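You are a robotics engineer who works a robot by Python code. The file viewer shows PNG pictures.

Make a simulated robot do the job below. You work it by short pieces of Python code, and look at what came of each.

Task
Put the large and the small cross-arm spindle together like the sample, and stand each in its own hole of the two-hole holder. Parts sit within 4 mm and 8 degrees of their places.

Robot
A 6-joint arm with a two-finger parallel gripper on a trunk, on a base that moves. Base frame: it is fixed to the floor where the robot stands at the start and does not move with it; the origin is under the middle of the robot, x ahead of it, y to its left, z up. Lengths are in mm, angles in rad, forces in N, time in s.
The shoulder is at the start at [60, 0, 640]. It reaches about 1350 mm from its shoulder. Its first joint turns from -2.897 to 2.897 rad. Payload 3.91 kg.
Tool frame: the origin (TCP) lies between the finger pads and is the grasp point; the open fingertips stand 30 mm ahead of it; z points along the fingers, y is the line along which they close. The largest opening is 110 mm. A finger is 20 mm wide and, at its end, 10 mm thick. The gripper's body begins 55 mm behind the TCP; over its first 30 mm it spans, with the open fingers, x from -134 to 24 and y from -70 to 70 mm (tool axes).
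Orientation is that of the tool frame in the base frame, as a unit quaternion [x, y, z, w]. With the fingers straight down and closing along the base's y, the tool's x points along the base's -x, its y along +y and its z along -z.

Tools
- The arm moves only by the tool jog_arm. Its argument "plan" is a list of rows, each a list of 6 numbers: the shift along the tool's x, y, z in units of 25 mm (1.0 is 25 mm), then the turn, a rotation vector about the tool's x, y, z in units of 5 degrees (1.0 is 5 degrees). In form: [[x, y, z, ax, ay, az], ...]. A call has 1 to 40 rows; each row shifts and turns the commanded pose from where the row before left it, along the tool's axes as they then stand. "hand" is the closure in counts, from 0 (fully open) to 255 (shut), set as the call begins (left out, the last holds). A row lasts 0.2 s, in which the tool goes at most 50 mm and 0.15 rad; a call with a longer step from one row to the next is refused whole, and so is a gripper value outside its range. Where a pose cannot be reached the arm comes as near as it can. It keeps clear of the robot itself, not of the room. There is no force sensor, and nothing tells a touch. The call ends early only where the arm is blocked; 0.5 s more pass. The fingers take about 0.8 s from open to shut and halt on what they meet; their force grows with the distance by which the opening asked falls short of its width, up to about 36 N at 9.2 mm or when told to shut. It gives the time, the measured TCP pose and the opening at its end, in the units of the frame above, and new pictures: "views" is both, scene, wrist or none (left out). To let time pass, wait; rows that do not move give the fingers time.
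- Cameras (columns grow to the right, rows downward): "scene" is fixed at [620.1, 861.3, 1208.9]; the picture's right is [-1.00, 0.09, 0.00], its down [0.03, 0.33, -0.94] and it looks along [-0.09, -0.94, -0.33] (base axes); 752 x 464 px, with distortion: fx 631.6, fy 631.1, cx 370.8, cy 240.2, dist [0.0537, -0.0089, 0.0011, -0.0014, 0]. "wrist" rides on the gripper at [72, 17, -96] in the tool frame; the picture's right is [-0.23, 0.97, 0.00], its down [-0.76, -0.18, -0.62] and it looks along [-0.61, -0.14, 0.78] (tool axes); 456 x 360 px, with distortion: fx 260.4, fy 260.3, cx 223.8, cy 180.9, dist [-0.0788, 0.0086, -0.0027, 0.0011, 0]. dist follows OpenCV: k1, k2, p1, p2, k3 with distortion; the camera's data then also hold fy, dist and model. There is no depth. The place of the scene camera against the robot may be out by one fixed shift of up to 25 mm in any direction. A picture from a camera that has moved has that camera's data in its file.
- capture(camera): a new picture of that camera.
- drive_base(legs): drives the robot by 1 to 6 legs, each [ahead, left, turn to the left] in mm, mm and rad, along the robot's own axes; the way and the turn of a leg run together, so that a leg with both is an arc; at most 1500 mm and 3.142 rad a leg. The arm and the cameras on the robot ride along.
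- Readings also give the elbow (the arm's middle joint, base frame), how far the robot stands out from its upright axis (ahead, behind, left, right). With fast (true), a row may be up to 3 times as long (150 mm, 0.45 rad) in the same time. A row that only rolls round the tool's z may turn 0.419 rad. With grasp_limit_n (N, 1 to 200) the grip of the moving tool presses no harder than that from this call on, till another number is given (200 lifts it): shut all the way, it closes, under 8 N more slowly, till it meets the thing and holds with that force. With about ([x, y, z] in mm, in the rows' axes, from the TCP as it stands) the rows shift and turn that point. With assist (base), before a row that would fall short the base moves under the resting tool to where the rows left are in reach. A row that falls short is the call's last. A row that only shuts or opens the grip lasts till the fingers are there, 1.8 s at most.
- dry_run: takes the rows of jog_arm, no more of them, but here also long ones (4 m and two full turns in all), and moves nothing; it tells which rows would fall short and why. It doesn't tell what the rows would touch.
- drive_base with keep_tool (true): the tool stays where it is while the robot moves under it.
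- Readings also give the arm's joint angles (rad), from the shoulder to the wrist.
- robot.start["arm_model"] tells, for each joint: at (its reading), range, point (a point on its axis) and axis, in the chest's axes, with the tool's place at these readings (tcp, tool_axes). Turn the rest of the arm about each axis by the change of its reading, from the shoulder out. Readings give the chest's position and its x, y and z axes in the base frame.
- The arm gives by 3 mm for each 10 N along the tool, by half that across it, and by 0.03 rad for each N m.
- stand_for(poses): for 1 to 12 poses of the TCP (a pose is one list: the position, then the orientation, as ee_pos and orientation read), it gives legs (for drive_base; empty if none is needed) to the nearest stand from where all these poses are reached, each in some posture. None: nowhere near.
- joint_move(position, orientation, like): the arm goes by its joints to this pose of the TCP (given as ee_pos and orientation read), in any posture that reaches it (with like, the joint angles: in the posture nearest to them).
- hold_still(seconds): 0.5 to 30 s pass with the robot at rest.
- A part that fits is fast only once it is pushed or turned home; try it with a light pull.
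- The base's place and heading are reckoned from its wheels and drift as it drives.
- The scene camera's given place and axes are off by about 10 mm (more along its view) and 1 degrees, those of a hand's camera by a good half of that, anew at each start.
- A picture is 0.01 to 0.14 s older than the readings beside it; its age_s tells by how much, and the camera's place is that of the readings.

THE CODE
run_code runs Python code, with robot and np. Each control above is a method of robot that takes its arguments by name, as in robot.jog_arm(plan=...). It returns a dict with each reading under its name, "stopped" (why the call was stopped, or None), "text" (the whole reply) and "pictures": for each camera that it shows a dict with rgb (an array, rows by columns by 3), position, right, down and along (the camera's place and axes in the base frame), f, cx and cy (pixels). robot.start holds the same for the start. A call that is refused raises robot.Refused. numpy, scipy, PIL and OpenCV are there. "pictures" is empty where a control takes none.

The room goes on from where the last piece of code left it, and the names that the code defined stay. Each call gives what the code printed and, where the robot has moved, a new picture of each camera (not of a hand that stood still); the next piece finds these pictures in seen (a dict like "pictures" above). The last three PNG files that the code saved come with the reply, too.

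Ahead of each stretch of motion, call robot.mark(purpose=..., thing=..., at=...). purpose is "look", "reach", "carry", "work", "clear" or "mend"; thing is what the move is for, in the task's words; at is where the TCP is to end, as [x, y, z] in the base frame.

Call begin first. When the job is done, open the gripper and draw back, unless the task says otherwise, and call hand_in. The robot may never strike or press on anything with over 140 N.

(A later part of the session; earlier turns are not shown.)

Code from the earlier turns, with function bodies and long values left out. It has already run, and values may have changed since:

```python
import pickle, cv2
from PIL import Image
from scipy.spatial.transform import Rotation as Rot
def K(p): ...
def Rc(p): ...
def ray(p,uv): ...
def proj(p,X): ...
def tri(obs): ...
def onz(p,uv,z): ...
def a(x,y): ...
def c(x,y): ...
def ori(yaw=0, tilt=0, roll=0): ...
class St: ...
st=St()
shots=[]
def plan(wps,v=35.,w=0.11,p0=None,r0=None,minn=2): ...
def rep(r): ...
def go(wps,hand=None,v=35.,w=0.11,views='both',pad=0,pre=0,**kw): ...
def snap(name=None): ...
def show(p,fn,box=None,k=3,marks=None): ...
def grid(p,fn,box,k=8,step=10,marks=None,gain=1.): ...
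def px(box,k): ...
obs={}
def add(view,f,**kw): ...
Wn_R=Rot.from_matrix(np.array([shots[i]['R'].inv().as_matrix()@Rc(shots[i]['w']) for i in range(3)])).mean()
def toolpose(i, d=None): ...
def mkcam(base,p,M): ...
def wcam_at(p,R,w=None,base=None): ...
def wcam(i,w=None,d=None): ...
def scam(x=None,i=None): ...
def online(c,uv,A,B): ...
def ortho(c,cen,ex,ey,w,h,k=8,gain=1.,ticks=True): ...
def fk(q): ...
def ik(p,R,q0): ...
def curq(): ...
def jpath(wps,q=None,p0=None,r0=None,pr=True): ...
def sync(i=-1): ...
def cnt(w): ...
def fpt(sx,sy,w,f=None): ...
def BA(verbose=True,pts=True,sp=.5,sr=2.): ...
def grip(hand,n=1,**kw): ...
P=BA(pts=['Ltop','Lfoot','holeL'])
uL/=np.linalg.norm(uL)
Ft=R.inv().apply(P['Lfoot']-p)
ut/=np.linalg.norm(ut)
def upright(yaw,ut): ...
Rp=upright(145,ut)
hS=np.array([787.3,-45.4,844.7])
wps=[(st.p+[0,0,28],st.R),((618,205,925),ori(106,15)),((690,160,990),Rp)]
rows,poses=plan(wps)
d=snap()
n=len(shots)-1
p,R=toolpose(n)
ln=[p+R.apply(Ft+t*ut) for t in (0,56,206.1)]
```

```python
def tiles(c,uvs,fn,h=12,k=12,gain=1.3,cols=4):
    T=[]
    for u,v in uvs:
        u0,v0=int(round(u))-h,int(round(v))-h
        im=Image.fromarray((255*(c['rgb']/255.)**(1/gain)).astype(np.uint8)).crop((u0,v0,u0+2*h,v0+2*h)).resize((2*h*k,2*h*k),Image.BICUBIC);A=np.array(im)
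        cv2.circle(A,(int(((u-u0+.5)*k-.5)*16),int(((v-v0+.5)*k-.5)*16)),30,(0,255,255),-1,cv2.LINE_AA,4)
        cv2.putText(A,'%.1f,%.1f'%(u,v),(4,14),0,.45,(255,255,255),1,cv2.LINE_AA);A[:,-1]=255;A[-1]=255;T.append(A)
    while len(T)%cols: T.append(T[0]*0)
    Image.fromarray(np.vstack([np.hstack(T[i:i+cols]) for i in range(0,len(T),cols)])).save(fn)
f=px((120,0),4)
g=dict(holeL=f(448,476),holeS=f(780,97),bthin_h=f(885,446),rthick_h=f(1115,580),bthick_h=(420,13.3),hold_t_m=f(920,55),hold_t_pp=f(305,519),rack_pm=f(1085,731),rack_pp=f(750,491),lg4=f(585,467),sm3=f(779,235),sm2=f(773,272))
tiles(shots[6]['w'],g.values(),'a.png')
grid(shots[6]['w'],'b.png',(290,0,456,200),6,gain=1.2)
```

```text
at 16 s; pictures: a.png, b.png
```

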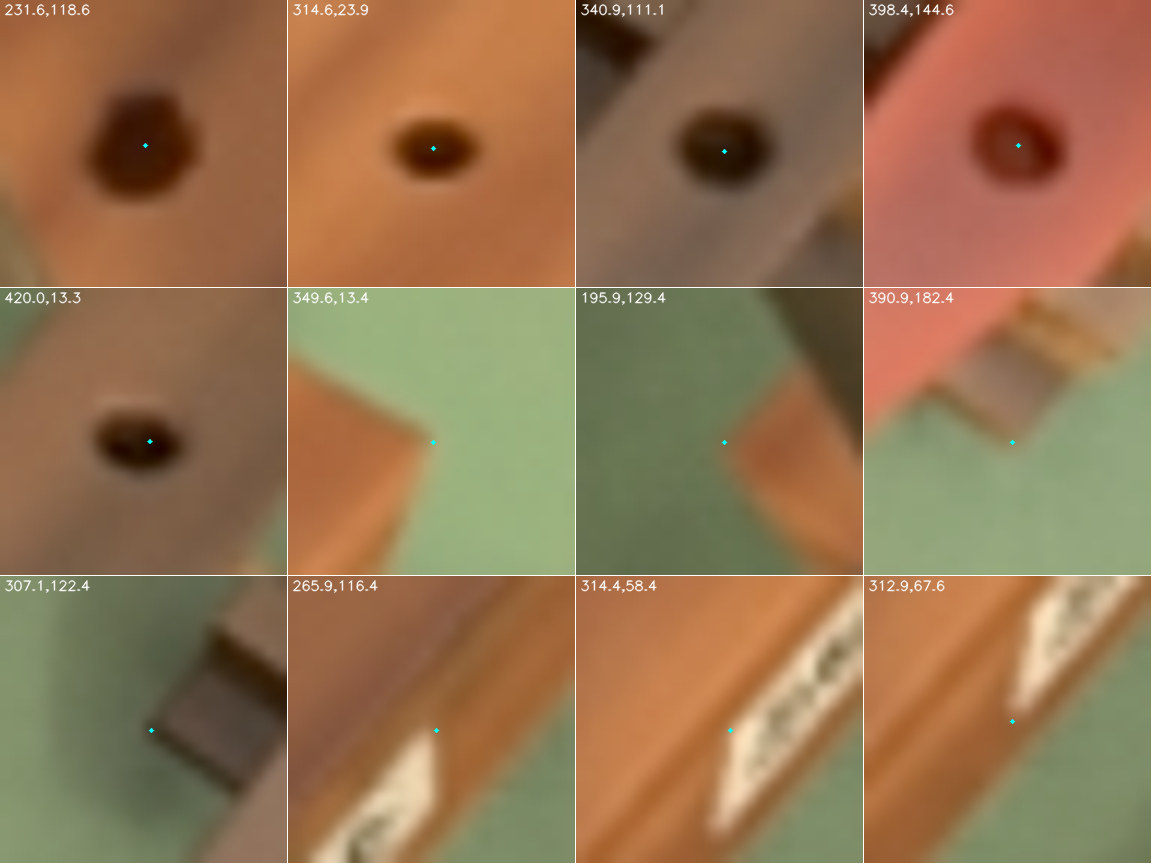

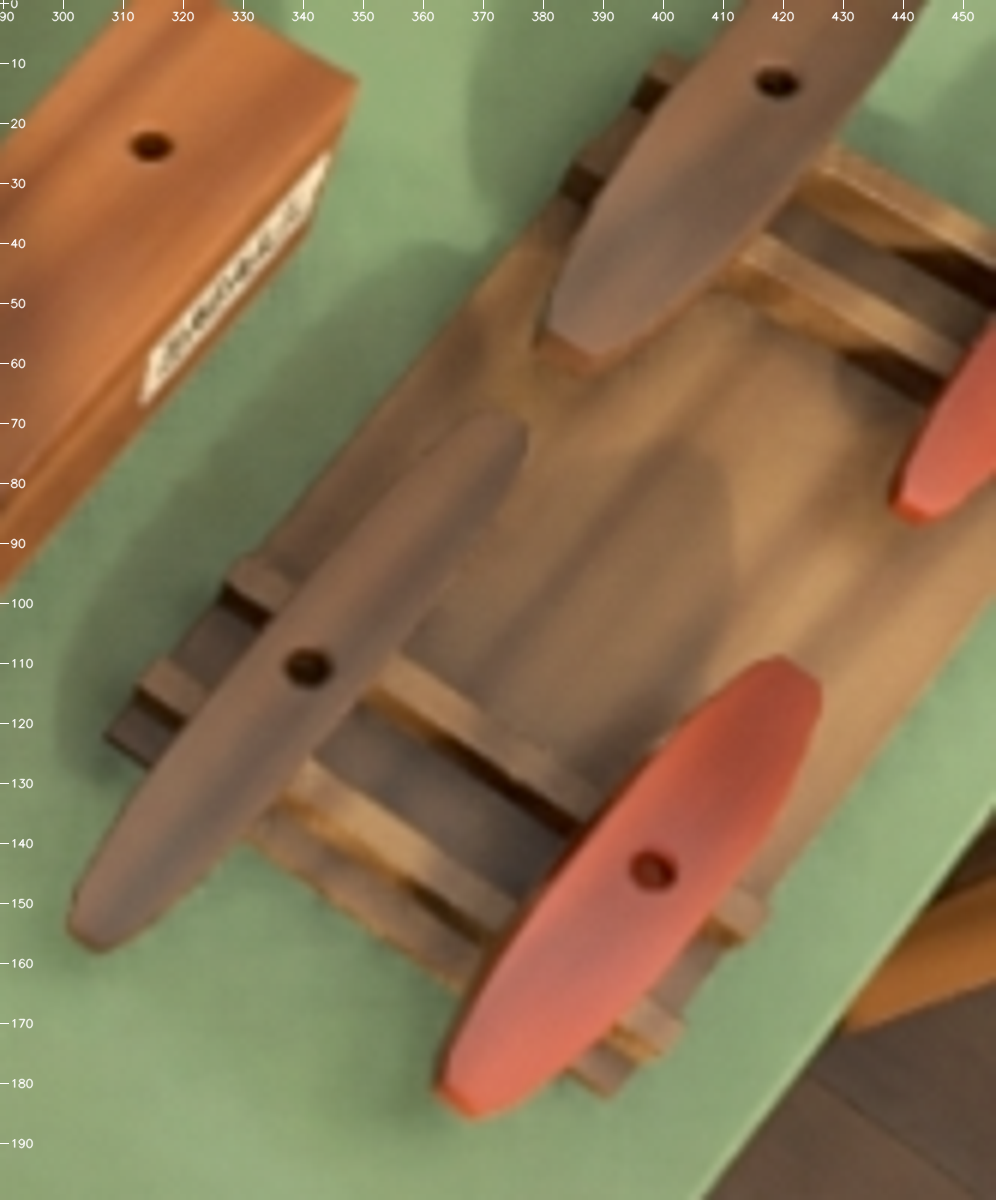

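```python
I=lambda u,v:(u,v)
add(6,I,holeL=(231.4,118.7),holeS=(314.7,24.0),bthin_h=(340.9,110.8),rthick_h=(398.4,144.6),bthick_h=(419.1,13.2),hold_t_m=(349.5,13.1),hold_t_pp=(195.9,129.4),rack_pm=(390.9,182.9),lg4=(265.5,116.2),sm3=(314.5,58.4),sm2=(313.1,67.6))
P=BA(pts=['holeL','holeS','bthin_h','rthick_h','bthick_h','rthin_h','hold_t_m','hold_t_pp','hold_t_p','Stop','Sfoot'])
sync()
pp=P['holeL']+[0,0,5]-Rp.apply(Ft);print(pp)
robot.mark(purpose='carry',thing='large shaft',at=[float(x) for x in pp])
r=go([(pp+[-14,9,10],Rp),(pp,Rp)],v=25)
d=snap(); n=len(shots)-1
p,R=toolpose(n);ln=[p+R.apply(Ft+t*ut) for t in (0,56,206.1)];print(ln,R.apply(ut))
def avg_scene(m=4):
    c=scam();c['rgb']=np.mean([robot.capture(camera='scene')['pictures']['scene']['rgb'].astype(float) for i in range(m)],0).round().astype(np.uint8);return c
c=avg_scene()
grid(c,'b.png',(150,265,220,350),12,marks=proj(scam(),ln+[P['holeL']]),gain=1.2)
grid(d['w'],'a.png',(120,0,420,260),4,step=20,marks=proj(wcam(n),[P[k] for k in P]),gain=1.2)
```

```text
w [ 6.81 -2.93 -1.45 -9.01 -5.12  5.48] sd [0.4  0.27 0.62 1.4  2.   1.62]
s [-19.3   -0.05  17.59  -4.14   4.72   7.  ] sd [2.58 2.25 3.03 2.84 4.16 2.47]
f [-0.42  0.78 -0.49] [0.15 0.17 0.56]
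0 [-0.21  0.    0.07 -0.62 -0.61 -0.99]
1 [ 0.15 -0.66 -0.07 -0.83  1.8   0.37]
2 [-0.17  0.07  0.18  0.61 -0.06  0.68]
3 [ 0.17  0.31  0.17  0.26 -0.34  0.03]
4 [ 0.33 -0.19 -0.23 -0.08 -0.09  0.27]
6 [-0.23  0.36 -0.13  1.28  0.34 -1.41]
rms 0.2728855390369082
  res tip 5 [-0.3   1.07]
rthick_h [627.32   4.41 832.7 ] [0.57 0.49 0.72]
bthin_h [696.81   9.8  823.27] [0.65 0.57 0.75]
Stop [664.4  158.98 817.18] [0.44 0.53 0.6 ]
hold_t_m [765.9  -81.28 844.2 ] [0.97 1.21 1.12]
hold_t_p [749.91 138.78 846.31] [0.84 0.8  0.96]
hold_t_pp [797.48 141.   845.08] [0.79 0.6  0.89]
holeL [776.22 105.4  845.67] [0.75 0.63 0.87]
Sfoot [651.78 330.05 817.85] [0.61 0.55 0.8 ]
rthin_h [ 637.35 -144.7   821.95] [1.14 1.29 1.12]
bthick_h [ 707.98 -140.74  835.1 ] [0.95 1.87 1.53]
holeS [786.5  -43.85 845.44] [1.02 1.42 1.47]
[761.33 115.83 969.91]
t 17.9 ee [762.1 116.3 969. ] err [ 0.77  0.47 -0.91] rot err deg [-0.41 -0.05 -0.09] width 5.2 stopped None j [-0.347, 0.042, 0.0, 1.847, -0.927, 0.904, -1.717]
shot 7
[array([776.57, 104.09, 850.47]), array([776.6 , 104.47, 906.47]), array([ 776.67,  105.51, 1056.57])] [0.   0.01 1.  ]
at 18 s; pictures: scene, wrist, b.png, a.png
```

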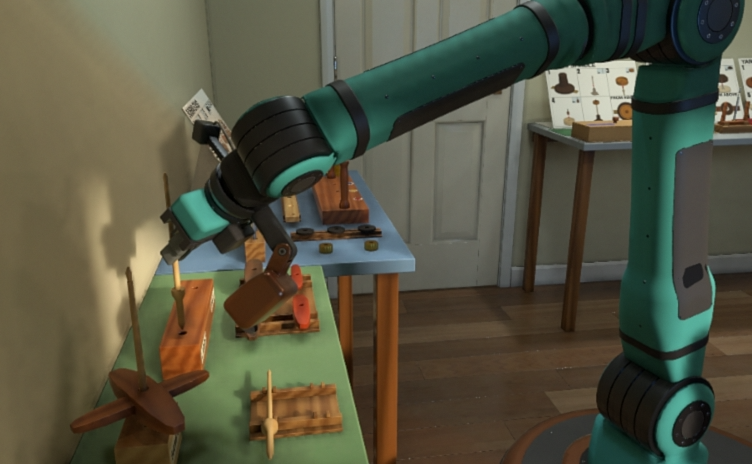

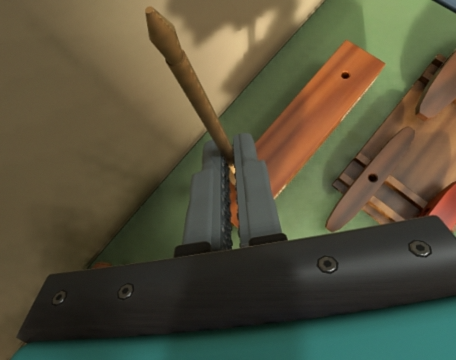

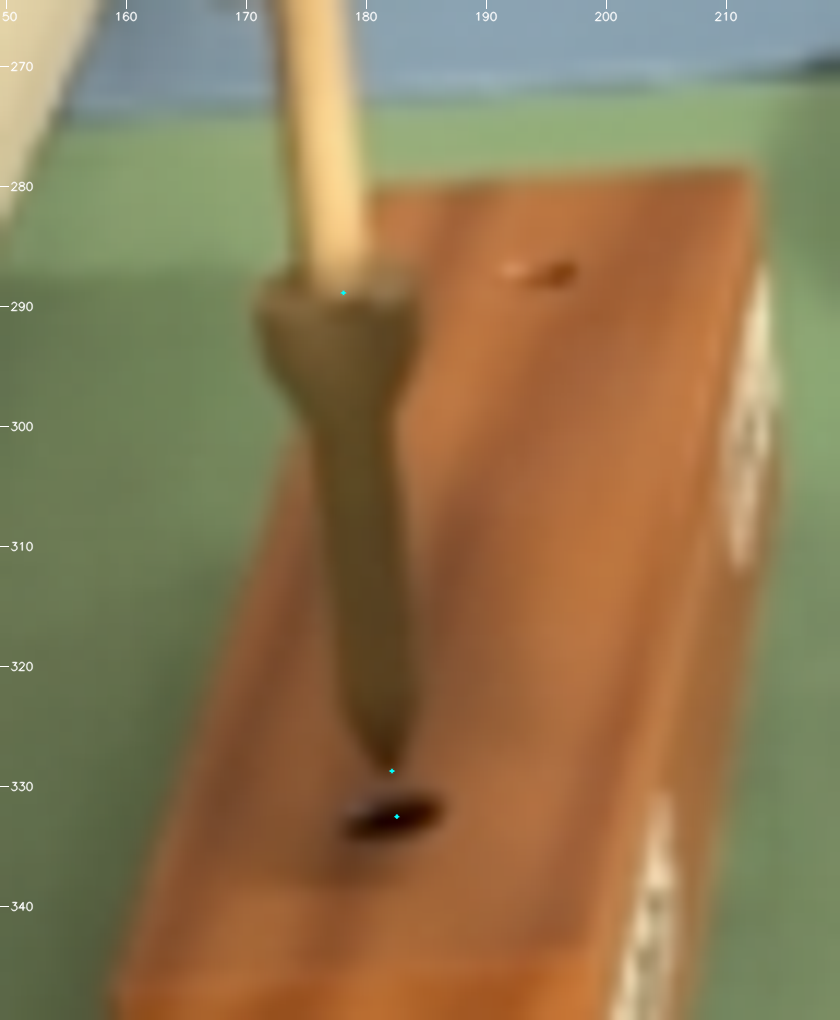

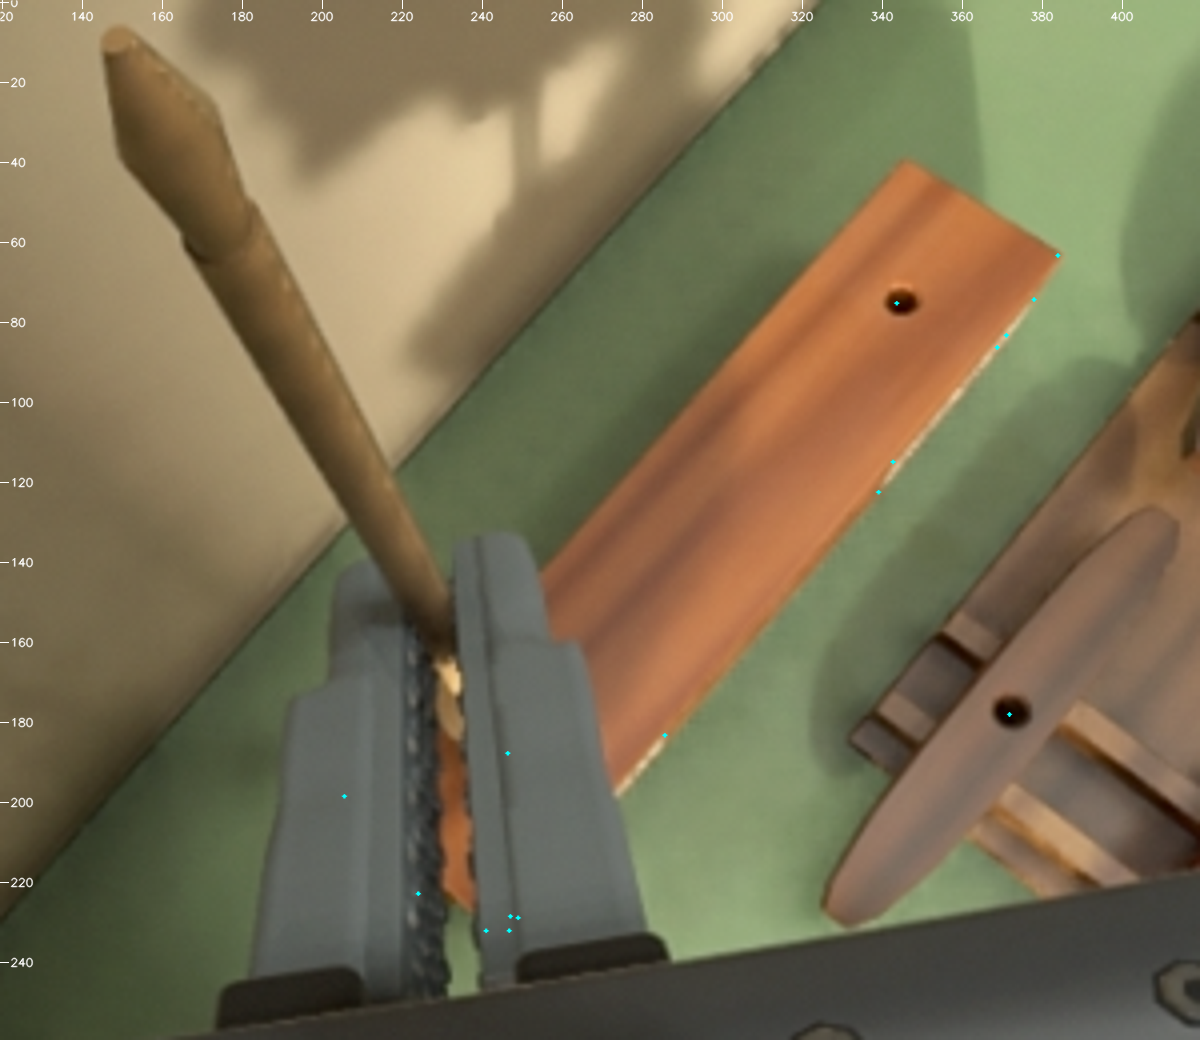

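```python
f=px((120,0),4)
add(7,f,holeS=(902,301),bthin_h=(1012,711),hold_t_m=(1061,252),hold_t_mp=(905,158))
add('S',px((150,265),12),hold_t_mp=(370,186))
add(6,I,rack_pp=(307.1,122.2));add(7,f,rack_pp=(848,740))
P=BA(pts=['holeL','holeS','bthin_h','hold_t_m','hold_t_mp','rack_pp'])
sync();foot=st.p+st.R.apply(Ft);print(foot,st.R.apply(ut))
def fixup(R,ut,to=(0,0,1.)):
    v=R.apply(ut);ax=np.cross(v,to);s_=np.linalg.norm(ax);return Rot.from_rotvec(ax/s_*np.arcsin(s_))*R
Rp=fixup(st.R,ut)
h=P['holeL']+[-.2,0,0]
w1=h+[0,0,2]-Rp.apply(Ft);w2=h+[0,0,-20]-Rp.apply(Ft)
robot.mark(purpose='carry',thing='large shaft',at=[float(x) for x in w2+[0,0,-19]])
r=go([(w1,Rp),(w2,Rp)],v=6)
d=snap(); n=len(shots)-1
p,R=toolpose(n);ln=[p+R.apply(Ft+t*ut) for t in (0,56,206.1)];print(ln,R.apply(ut))
c=avg_scene()
grid(c,'b.png',(150,265,220,350),12,marks=proj(scam(),ln+[P['holeL']]),gain=1.2)
```

```text
w [ 6.83 -2.83 -1.63 -8.61 -5.15  6.11] sd [0.41 0.25 0.6  1.32 1.99 1.51]
s [-18.52  -0.6   16.71  -4.96   4.49   5.66] sd [2.51 2.22 2.87 2.71 4.08 2.25]
f [-0.42  0.79 -0.62] [0.16 0.17 0.57]
0 [-0.18  0.02  0.06 -0.38 -0.69 -1.06]
1 [ 0.2  -0.78 -0.08 -0.75  1.9   0.2 ]
2 [-0.23 -0.01  0.15  0.5  -0.08  0.49]
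3 [ 0.14  0.3   0.17  0.27 -0.38 -0.02]
4 [ 0.32 -0.2  -0.23 -0.06 -0.08  0.24]
6 [-0.34  0.13 -0.09  0.44  0.45 -2.06]
7 [ 0.08  0.35 -0.    0.65 -0.08  0.63]
rms 0.2783987079568197
  res tip 5 [-0.29  1.06]
bthin_h [696.68   9.48 823.41] [0.52 0.5  0.72]
hold_t_m [765.7  -81.71 844.33] [0.72 1.02 1.04]
holeL [775.94 105.15 845.92] [0.68 0.58 0.85]
holeS [785.95 -44.17 845.78] [0.76 1.12 1.34]
hold_t_mp [812.69 -78.06 844.43] [0.97 1.63 1.62]
rack_pp [719.62  36.63 802.57] [0.6  1.14 3.03]
[776.66 104.53 850.46] [0.   0.01 1.  ]
t 19.8 ee [760.7 115.9 944.3] err [-0.14  0.34 -0.86] rot err deg [ 0.24 -0.04  0.2 ] width 5.2 stopped None j [-0.346, 0.051, 0.0, 1.881, -0.949, 0.871, -1.67]
shot 8
[array([776.12, 104.88, 825.74]), array([776.1 , 104.71, 881.74]), array([ 776.04,  104.26, 1031.83])] [-0. -0.  1.]
at 20 s; pictures: scene, wrist, b.png
```

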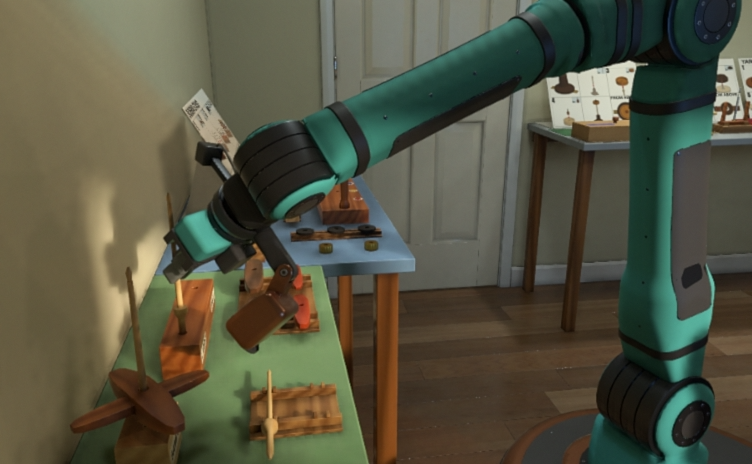

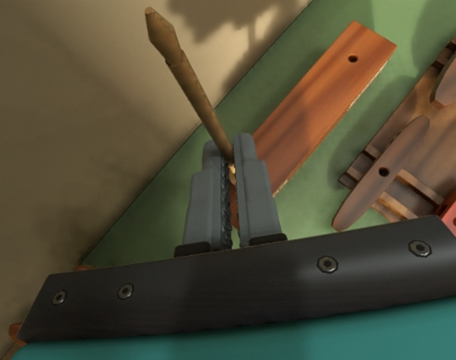

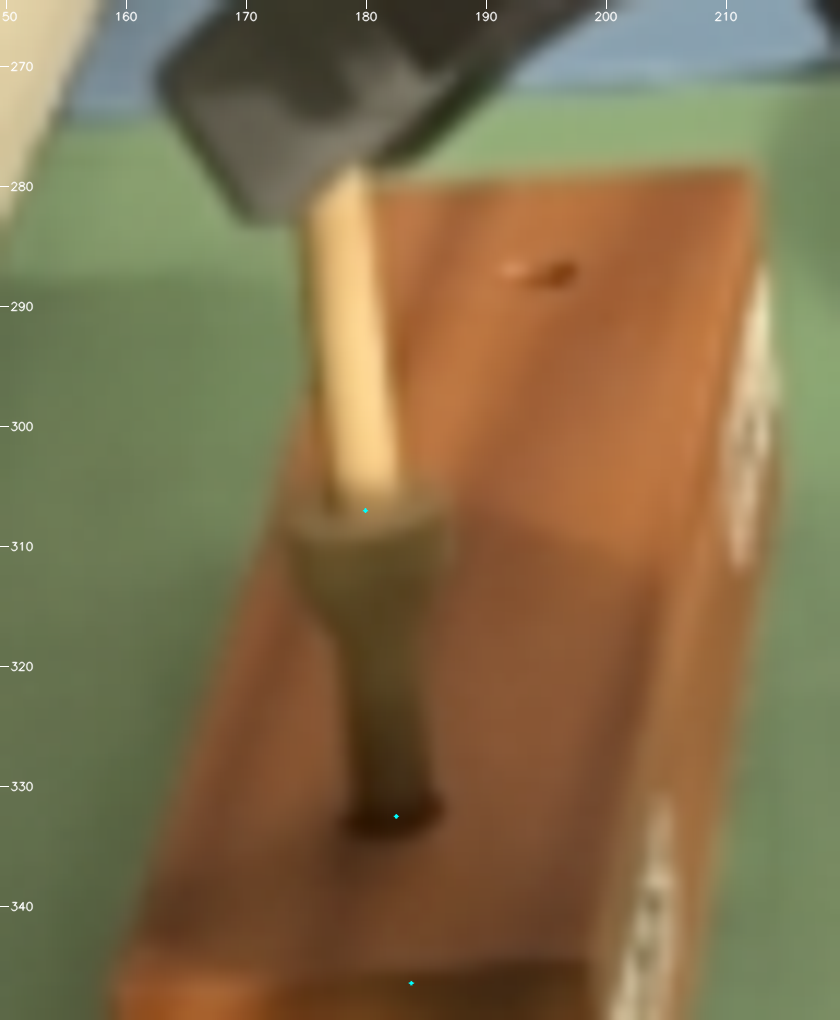

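```python
add(6,I,samp_h=(93.5,247.5)) if False else None
o,dv=ray(scam(),a(312,147))
for y in (297,300,303): print(o+dv*(y-o[1])/dv[1])
sync();foot=st.p+st.R.apply(Ft)
tg=st.p+[0,0,(P['holeL'][2]-39.5)-foot[2]]
r=go([(tg,st.R)],v=6)
d=snap(); n=len(shots)-1
p,R=toolpose(n);ln=[p+R.apply(Ft+t*ut) for t in (0,56,206.1)];print(ln,R.apply(ut))
c=avg_scene()
grid(c,'b.png',(150,265,220,350),12,marks=proj(scam(),ln+[P['holeL']]),gain=1.2)
```

```text
[ 774.41  297.   1012.03]
[ 773.49  300.   1013.17]
[ 772.57  303.   1014.3 ]
t 21.3 ee [760.2 115.7 925.3] err [-0.95  0.82 -0.38] rot err deg [-0.17 -0.1  -0.11] width 5.2 stopped None j [-0.347, 0.059, 0.0, 1.908, -0.981, 0.853, -1.627]
shot 9
[array([775.28, 104.85, 806.62]), array([775.17, 104.87, 862.62]), array([ 774.87,  104.92, 1012.72])] [-0.  0.  1.]
at 21 s; pictures: scene, wrist, b.png
```

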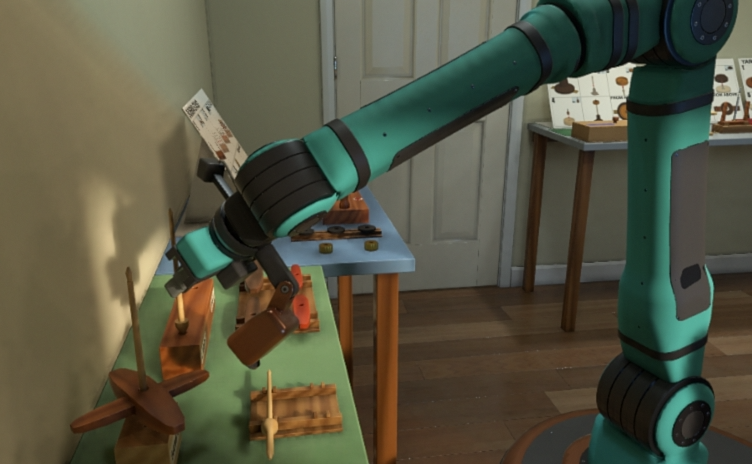

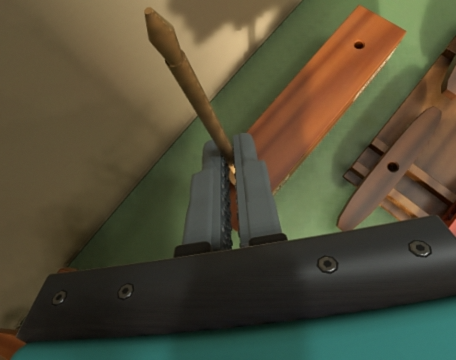

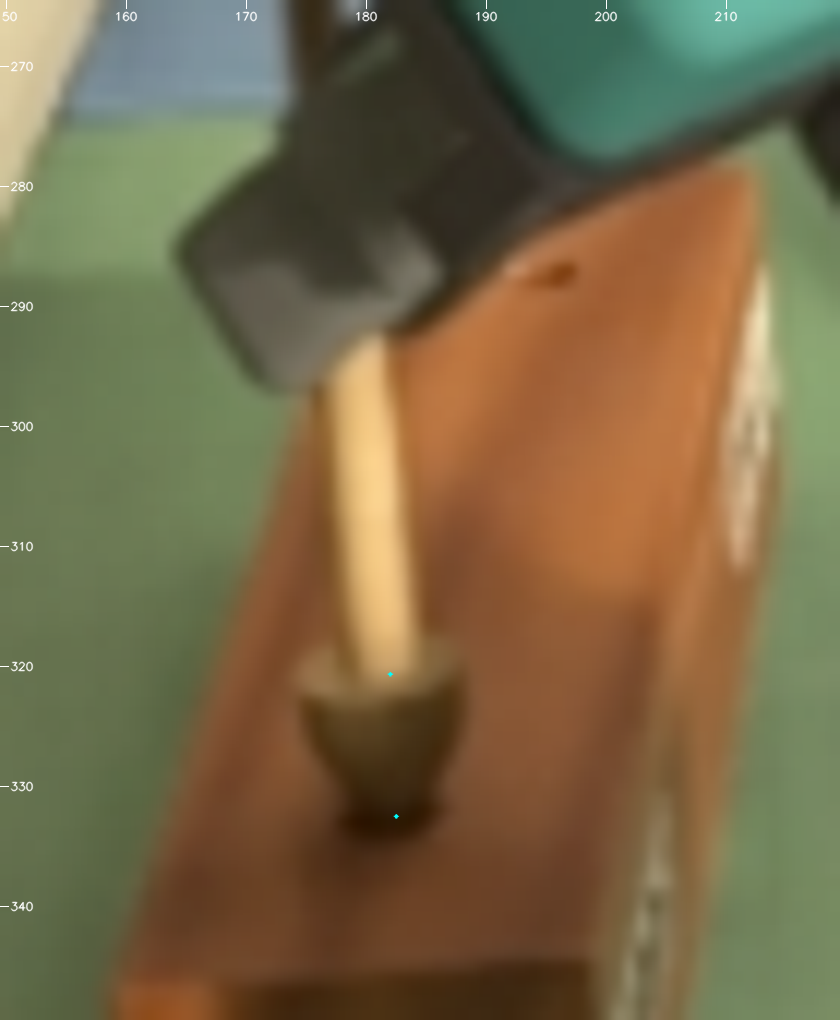

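```python
def boxpts(x,y,z,st_=8):
    g=np.array(np.meshgrid(*[np.linspace(a_,b_,max(2,int(abs(b_-a_)/st_)+1)) for a_,b_ in (x,y,z)])).reshape(3,-1).T;return g
def toolcloud(w):
    return dict(fing=np.vstack([boxpts((-10,10),(sg*w/2,sg*(w/2+11)),(0,30),4) for sg in(1,-1)]+[boxpts((-10,10),(sg*w/2,sg*(w/2+16)),(-55,0),5) for sg in(1,-1)]),
      rail=boxpts((-24,24),(-62,62),(-85,-55)),body=boxpts((-60,40),(-50,50),(-230,-75),12),
      prot=boxpts((-134,-70),(-62,32),(-150,-55),10),cam=np.array([78,14,-95])+(Wn_R.apply(boxpts((-17,17),(-17,17),(-28,3)))))
def dseg(X,A,B,r):
    A=np.array(A,float);B=np.array(B,float);e=B-A;t=np.clip((X-A)@e/(e@e),0,1);return np.linalg.norm(X-A-t[:,None]*e,axis=1)-r
def dbox(X,c,h,yaw):
    q=np.abs(Rot.from_euler('z',-yaw,degrees=True).apply(X-np.array(c,float)))-np.array(h);return np.linalg.norm(np.maximum(q,0),axis=1)+np.minimum(q.max(1),0)
OB=dict(table=lambda X:dbox(X,(715,80,780),(150,330,20.5),4.2),blue=lambda X:dbox(X,(690,-500,780),(200,300,22),4.2),
 holder=lambda X:dbox(X,(781,30.5,823),(24,111,23),4.2),sample=lambda X:np.minimum(dseg(X,(775,300,800),(775,300,1013),4),dbox(X,(775,300,845),(58,60,42),0)),
 Lstand=lambda X:np.minimum(dseg(X,(776,105,845),(776,105,1013),4),dseg(X,(776,105,850),(776,105,858),9)),
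 cradle=lambda X:dbox(X,(629,231,806),(48,41,8),4.2),rack=lambda X:dbox(X,(666,-67,806),(58,100,7),4.2),
 rthick=lambda X:dbox(X,(627.3,4.4,823),(12,50,10),3),bthick=lambda X:dbox(X,(708,-140.7,824),(15,67,12),4),bthin=lambda X:dbox(X,(696.7,9.5,818),(10,66,5.5),4),rthin=lambda X:dbox(X,(637.4,-144.7,817.5),(8.5,50,4.5),4),
 wall=lambda X:875-0.073*X[:,1]-X[:,0])
def check(wps,w,extra=None,lim=25,skip=(),**kw):
    rows,poses=plan(wps,**kw);cl=toolcloud(w)
    if extra is not None: cl['held']=extra
    best={}
    for i,(p_,R_) in enumerate(poses):
        for k,v in cl.items():
            X=p_+R_.apply(v)
            for o,fn in OB.items():
                if o in skip: continue
                m=fn(X).min()
                if m<best.get((k,o),(lim,))[0]: best[(k,o)]=(round(float(m),1),i)
    print(len(rows),'rows',best)
sync()
uS=(P['Stop']-P['Sfoot']);uS/=np.linalg.norm(uS)
yawS=np.degrees(np.arctan2(-uS[1],-uS[0]));RgS=ori(yawS,40);G=P['Sfoot']+97*uS
pre=G-RgS.apply([0,0,26+35]);print(yawS,G,pre,np.linalg.norm(P['Stop']-P['Sfoot']))
back=st.p-st.R.apply([0,0,40])
wps=[(back,st.R),((690,165,925),ori(115,-5)),(pre,RgS)]
check(wps,32)
```

```text
94.16305574609865 [658.9  233.1  817.62] [661.75 193.99 864.35] 171.56007090086473
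20 rows {('fing', 'Lstand'): (11.4, 0), ('prot', 'sample'): (21.3, 0), ('fing', 'cradle'): (20.9, 19)}
at 21 s; pictures: none, as the robot has not moved
```

```python
robot.mark(purpose='clear',thing='large shaft',at=[float(x) for x in back])
r=grip(cnt(32))
d=snap()
robot.mark(purpose='reach',thing='small shaft',at=[float(x) for x in G-RgS.apply([0,0,26])])
r=go(wps)
d=snap(); n=len(shots)-1
ln=[P['Sfoot']+t*uS for t in list(range(0,171,20))+[171.6]]
grid(d['w'],'a.png',(0,0,456,280),3,step=20,marks=proj(wcam(n),ln+[P[k] for k in P]),gain=1.4)
grid(shots[n-1]['w'],'b.png',(100,0,356,280),4,step=20,gain=1.4)
```

```text
t 21.9 ee [760.3 116.4 924.8] err [ 0.16  1.1  -1.02] rot err deg [ 0.41 -0.14  0.24] width 32.1 stopped None j [-0.347, 0.059, 0.0, 1.908, -0.974, 0.85, -1.628]
shot 10
t 26.6 ee [662.  195.4 865.8] err [0.25 1.41 1.45] rot err deg [0.14 0.25 0.15] width 32.1 stopped None j [-0.103, 0.094, 0.0, 1.936, 0.761, 1.211, -1.862]
shot 11
at 27 s; pictures: scene, wrist, a.png, b.png
```

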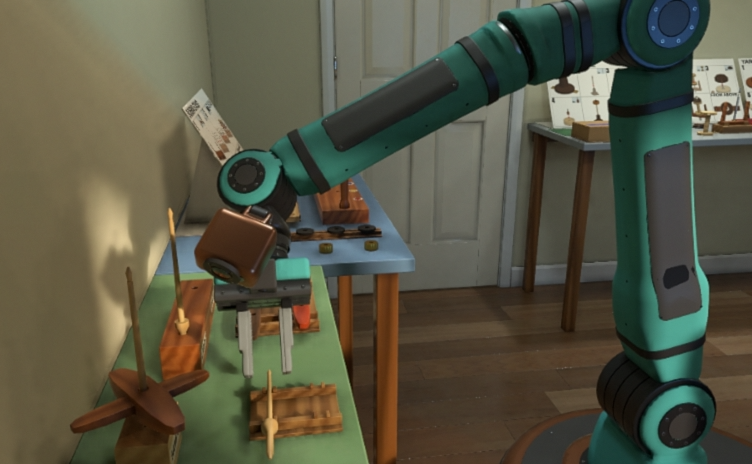

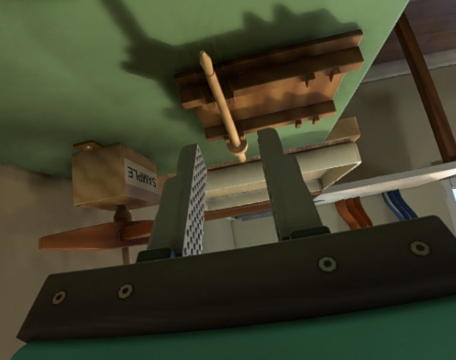

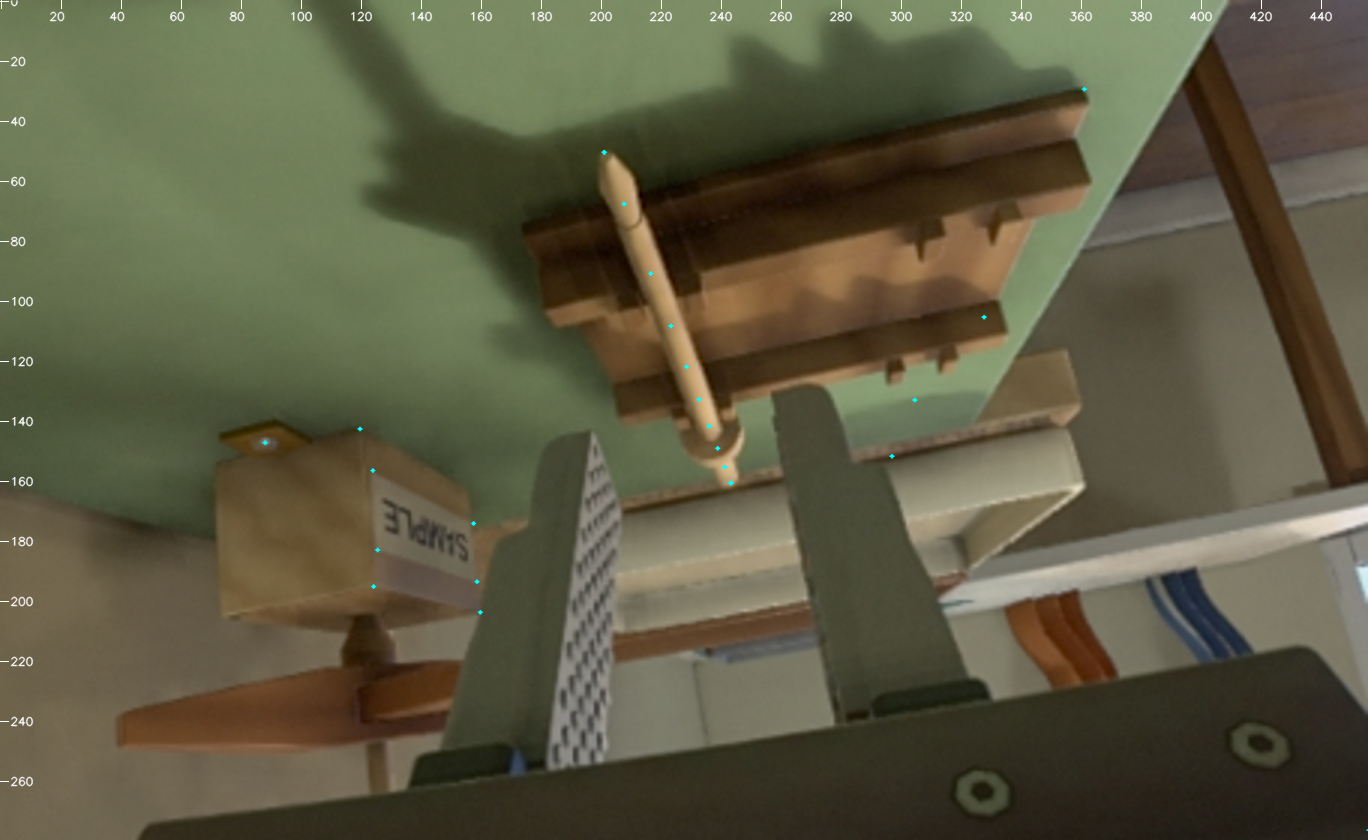

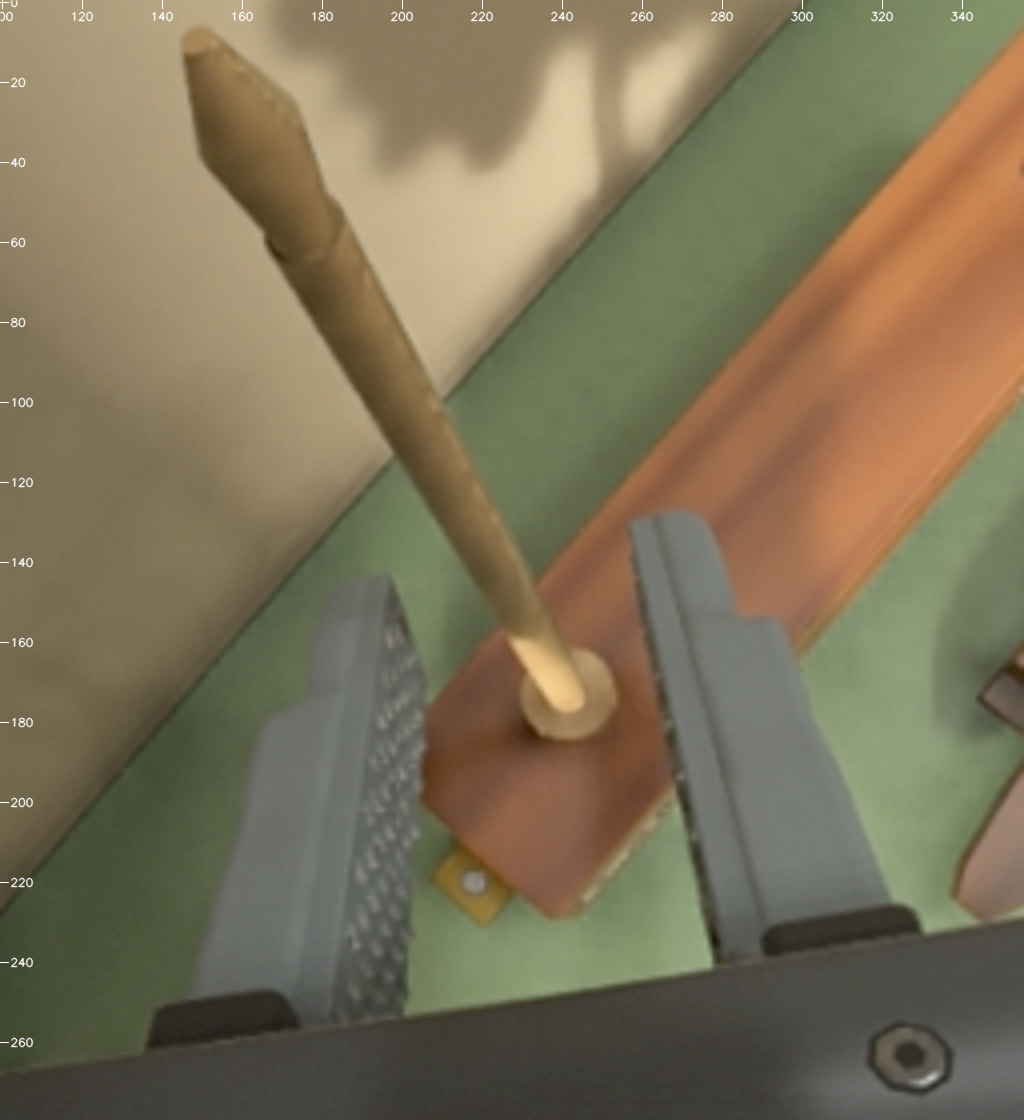

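```python
f=px((0,0),3)
add(11,f,Stop=(609,156),screwS=(265,442),crad_mm=(1086,88),sa1=(373,470),sa4=(377,551),collarS=(712,435))
add(4,px((100,0),4));add(5,px((100,0),4),collarS=(262,755))
add(1,px((150,65),6),collarS=(708,521))
add(10,px((100,0),4),screwL=(474,881),hold_t_p=(553,919),hold_t_pp=(421,799),Lst_top=(198,40))
obs['collarS'].pop(5)
P=BA(pts=['Stop','Sfoot','collarS','holeS','holeL'])
sync()
uS=(P['Stop']-P['Sfoot']);uS/=np.linalg.norm(uS)
yawS=np.degrees(np.arctan2(-uS[1],-uS[0]));RgS=ori(yawS,40);G=P['Sfoot']+97*uS
tg=G-RgS.apply([0,0,25]);print(yawS,tg)
r=go([(tg,RgS)],hand=cnt(20),v=16)
d=snap(); n=len(shots)-1
ln=[P['Sfoot']+t*uS for t in list(range(0,171,20))+[171.6]]
grid(d['w'],'a.png',(100,20,356,280),4,step=20,marks=proj(wcam(n),ln),gain=1.4)
p,R=toolpose(n);print(R.inv().apply(G-p),R.inv().apply(uS))
```

```text
w [ 6.84 -2.89 -1.33 -8.86 -5.4   5.86] sd [0.39 0.25 0.56 1.3  1.96 1.48]
s [-20.12  -3.58  13.05  -6.96   2.26   6.53] sd [2.45 2.31 3.06 2.78 4.   2.24]
f [-0.42  0.76 -0.43] [0.15 0.17 0.52]
0 [-0.18 -0.09  0.06 -0.64 -0.44 -1.14]
1 [ 0.12 -0.82  0.1  -0.79  2.34 -0.  ]
2 [-0.21  0.13  0.2   0.56 -0.14  0.88]
3 [-0.03  0.39  0.2  -0.19 -0.94 -0.68]
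4 [ 0.26 -0.21 -0.2   0.02 -0.06  0.18]
6 [-0.79  0.22 -0.36  0.41  0.97 -1.31]
7 [-0.21  0.46 -0.11  1.17  0.59 -0.04]
10 [ 2.41 -0.19  0.37 -0.44 -0.92 -0.45]
11 [ 0.1  -0.05 -0.26  0.55  0.05  0.66]
rms 0.8588474911328698
  res hold_t_pp 6 [0.56 1.73]
  res hold_t_pp 10 [-7.63 -3.4 ]
  res hold_t_p S [-2.7  -0.12]
  res hold_t_pp S [1.03 0.07]
  res tip 5 [-0.25  1.09]
Stop [663.9  158.79 817.59] [0.34 0.47 0.52]
holeL [775.12 105.38 846.15] [0.67 0.57 0.83]
Sfoot [651.36 329.71 818.28] [0.59 0.51 0.75]
holeS [785.35 -43.65 846.02] [0.74 1.1  1.32]
collarS [655.62 273.63 818.73] [0.47 0.59 0.64]
94.1945538833292 [659.63 216.94 837.04]
t 28.1 ee [658.4 216.9 835.7] err [-1.23 -0.04 -1.34] rot err deg [ 0.08 -0.08 -0.17] width 20.1 stopped None j [-0.14, 0.11, 0.0, 1.974, 0.784, 1.141, -1.874]
shot 12
[-0.67 -1.03 24.44] [ 0.77 -0.   -0.64]
at 28 s; pictures: scene, wrist, a.png
```

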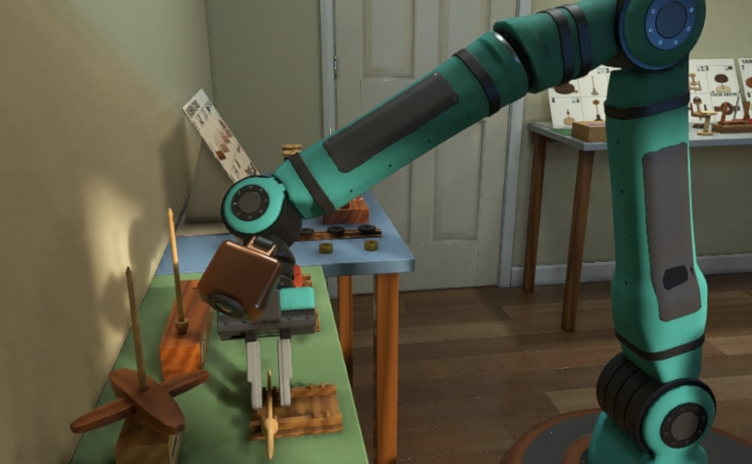

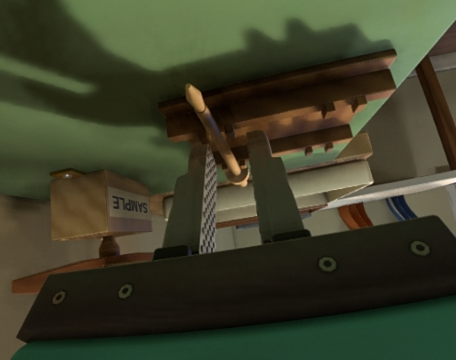

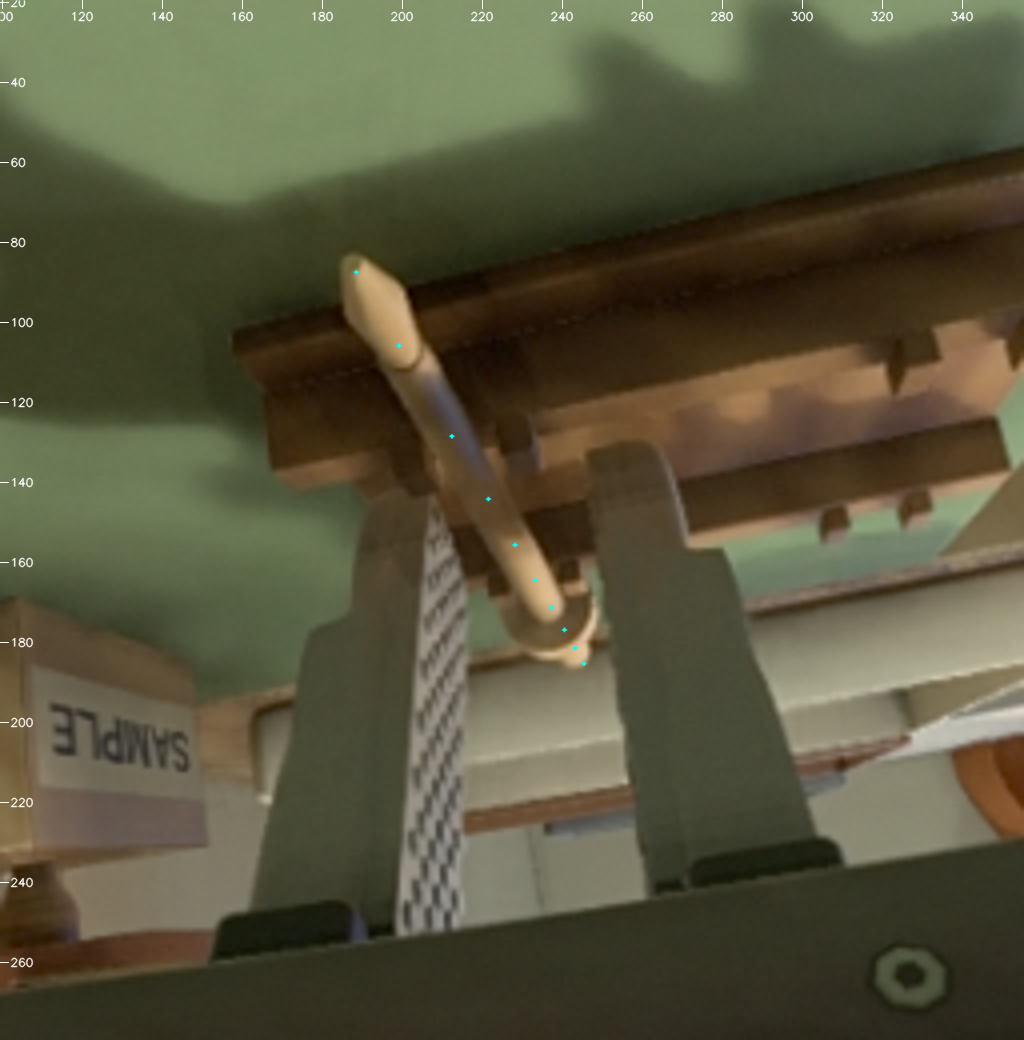

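```python
obs['hold_t_pp'].pop(10)
add(12,px((100,20),4),Stop=(352,265),collarS=(546,615),sa1=(31,664),sa4=(38,785))
P=BA(pts=['Stop','Sfoot','collarS','holeS','holeL'])
uS=(P['Stop']-P['Sfoot']);uS/=np.linalg.norm(uS)
p,R=toolpose(12)
Ft=R.inv().apply(P['Sfoot']-p);ut=R.inv().apply(uS);print(Ft,ut,Ft+97*ut)
Ft[1]=0;ut[1]=0;ut/=np.linalg.norm(ut)
r=grip(255)
d=snap(); n=len(shots)-1
ct=wcam_at(np.zeros(3),Rot.identity())
grid(d['w'],'a.png',(100,20,356,280),4,step=20,marks=proj(ct,[Ft+t*ut for t in list(range(0,171,20))+[171.6]]),gain=1.4)
```

```text
w [ 6.78 -2.85 -1.83 -8.62 -4.78  6.06] sd [0.41 0.25 0.57 1.27 1.92 1.43]
s [-18.38  -0.85  16.42  -5.38   4.68   5.48] sd [2.38 2.05 2.73 2.66 3.92 2.15]
f [-0.42  0.78 -0.82] [0.16 0.17 0.58]
0 [-0.18  0.02  0.1  -0.52 -0.79 -1.13]
1 [ 0.22 -0.92 -0.01 -0.6   2.06  0.07]
2 [-0.18 -0.04  0.15  0.43 -0.12  0.36]
3 [ 0.08  0.32  0.09 -0.38 -0.29 -1.41]
4 [ 0.31 -0.17 -0.3  -0.14 -0.09  0.01]
6 [-0.37  0.04 -0.09  0.26  0.58 -2.11]
7 [0.05 0.27 0.02 0.45 0.01 0.57]
10 [ 0.05  0.27  0.01  0.16  0.03 -0.13]
11 [ 0.33 -0.15 -0.41  0.42  0.54 -0.51]
12 [-0.31  0.08  0.41  0.18 -1.06  2.58]
rms 0.30268553097678413
  res hold_t_p 1 [-0.39 -0.76]
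  res collarS 1 [0.16 0.86]
  res tip 5 [-0.27  1.07]
Stop [664.05 158.54 817.66] [0.31 0.46 0.53]
holeL [775.79 105.07 846.09] [0.63 0.56 0.83]
Sfoot [651.82 329.73 818.16] [0.56 0.5  0.77]
holeS [785.8 -44.2 846. ] [0.72 1.1  1.33]
collarS [656.25 273.51 818.95] [0.39 0.59 0.55]
[-74.68  -1.79  86.96] [ 0.77  0.   -0.64] [-0.31 -1.63 24.69]
t 28.6 ee [658.7 217.2 835.7] err [-0.93  0.26 -1.34] rot err deg [-0.03  0.02 -0.22] width 4.1 stopped None j [-0.141, 0.108, 0.0, 1.974, 0.784, 1.138, -1.873]
shot 13
at 29 s; pictures: scene, wrist, a.png
```

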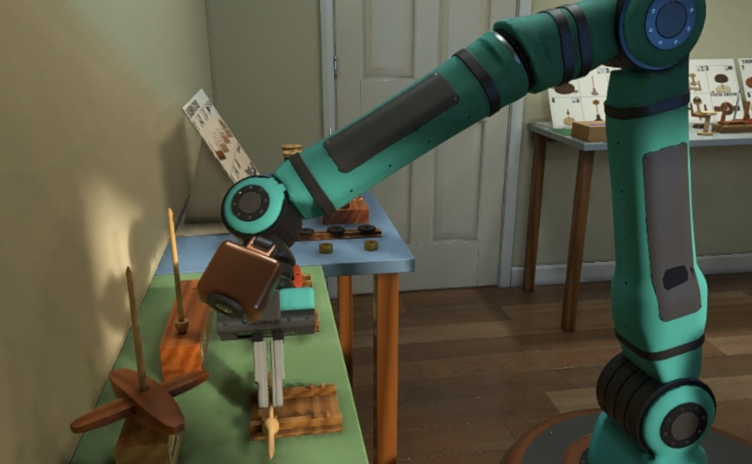

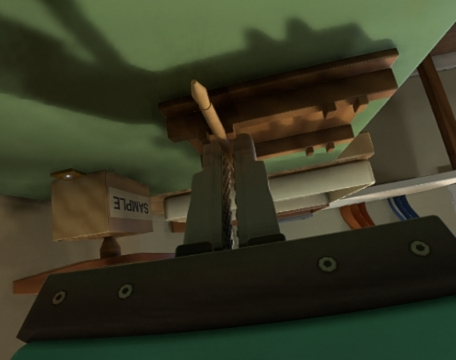

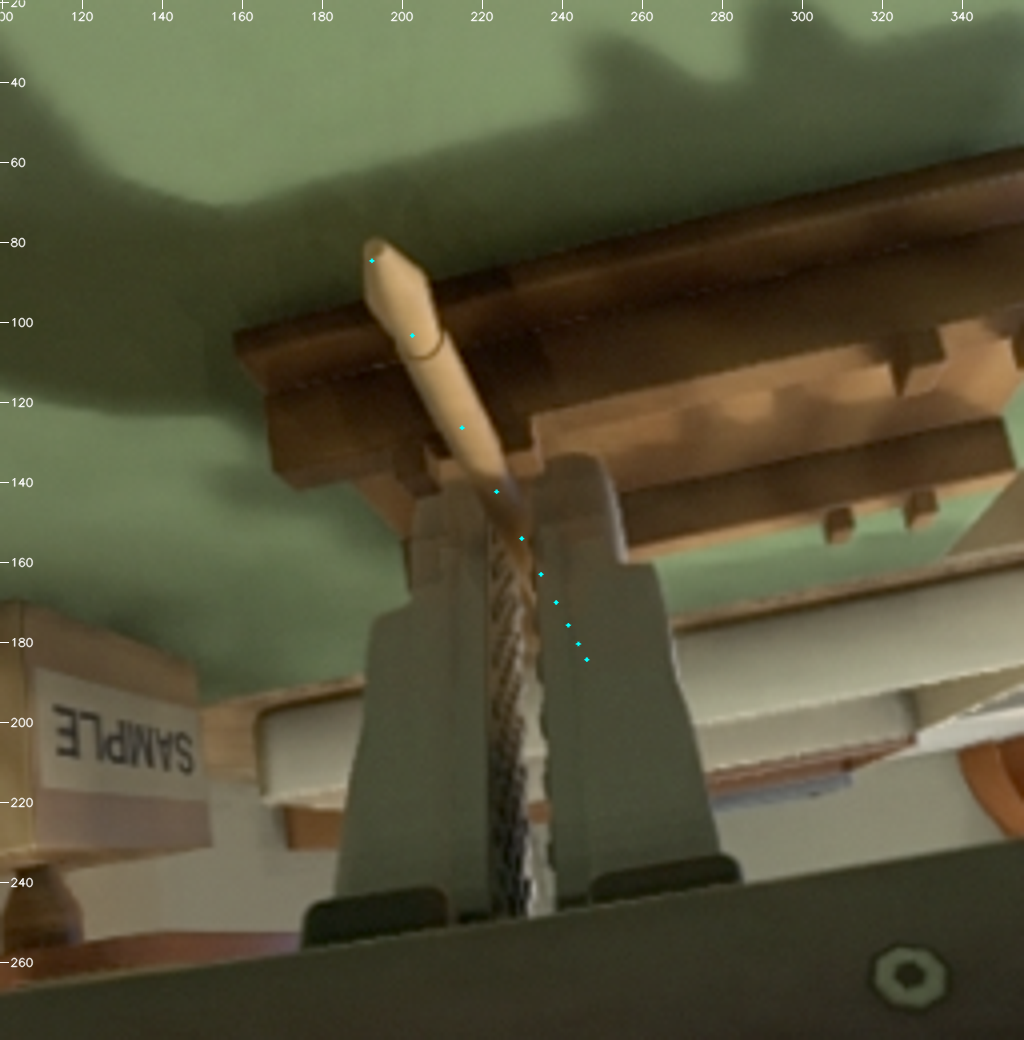

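```python
sync()
Rp=upright(150,ut)
via=P['holeS']+[-62,38,22]-Rp.apply(Ft);print(via,proj(wcam_at(via,Rp),[P['holeS'],P['bthick_h'],P['rthin_h']]))
wps=[(st.p+[0,0,28],st.R),((660,180,925),ori(106,15)),((672,90,970),ori(132,-25)),(via,Rp)]
check(wps,5,extra=np.array([Ft+t*ut for t in range(0,172,5)]))
```

```text
[707.58   3.17 981.09] [[237.86 121.36]
 [357.54 117.69]
 [405.48 167.76]]
20 rows {('fing', 'table'): (20.7, 0), ('fing', 'cradle'): (7.2, 0), ('held', 'cradle'): (17.8, 0)}
at 29 s; pictures: none, as the robot has not moved
```

```python
robot.mark(purpose='carry',thing='small shaft',at=[float(x) for x in via])
r=go(wps)
d=snap(); n=len(shots)-1
grid(d['w'],'a.png',(156,40,456,260),4,step=20,marks=proj(wcam(n),[P[k] for k in P]),gain=1.2)
p,R=toolpose(n);ln=[p+R.apply(Ft+t*ut) for t in (0,56.4,171.6)]
c=avg_scene()
grid(c,'b.png',(150,140,300,340),6,marks=proj(scam(),ln+[P['holeS']]),gain=1.2)
```

```text
t 33.2 ee [707.5   3.4 982.1] err [-0.08  0.23  1.01] rot err deg [0.11 0.08 0.23] width 4.1 stopped None j [-0.157, -0.115, 0.0, 1.988, -0.831, 0.703, -1.967]
shot 14
at 33 s; pictures: scene, wrist, a.png, b.png
```

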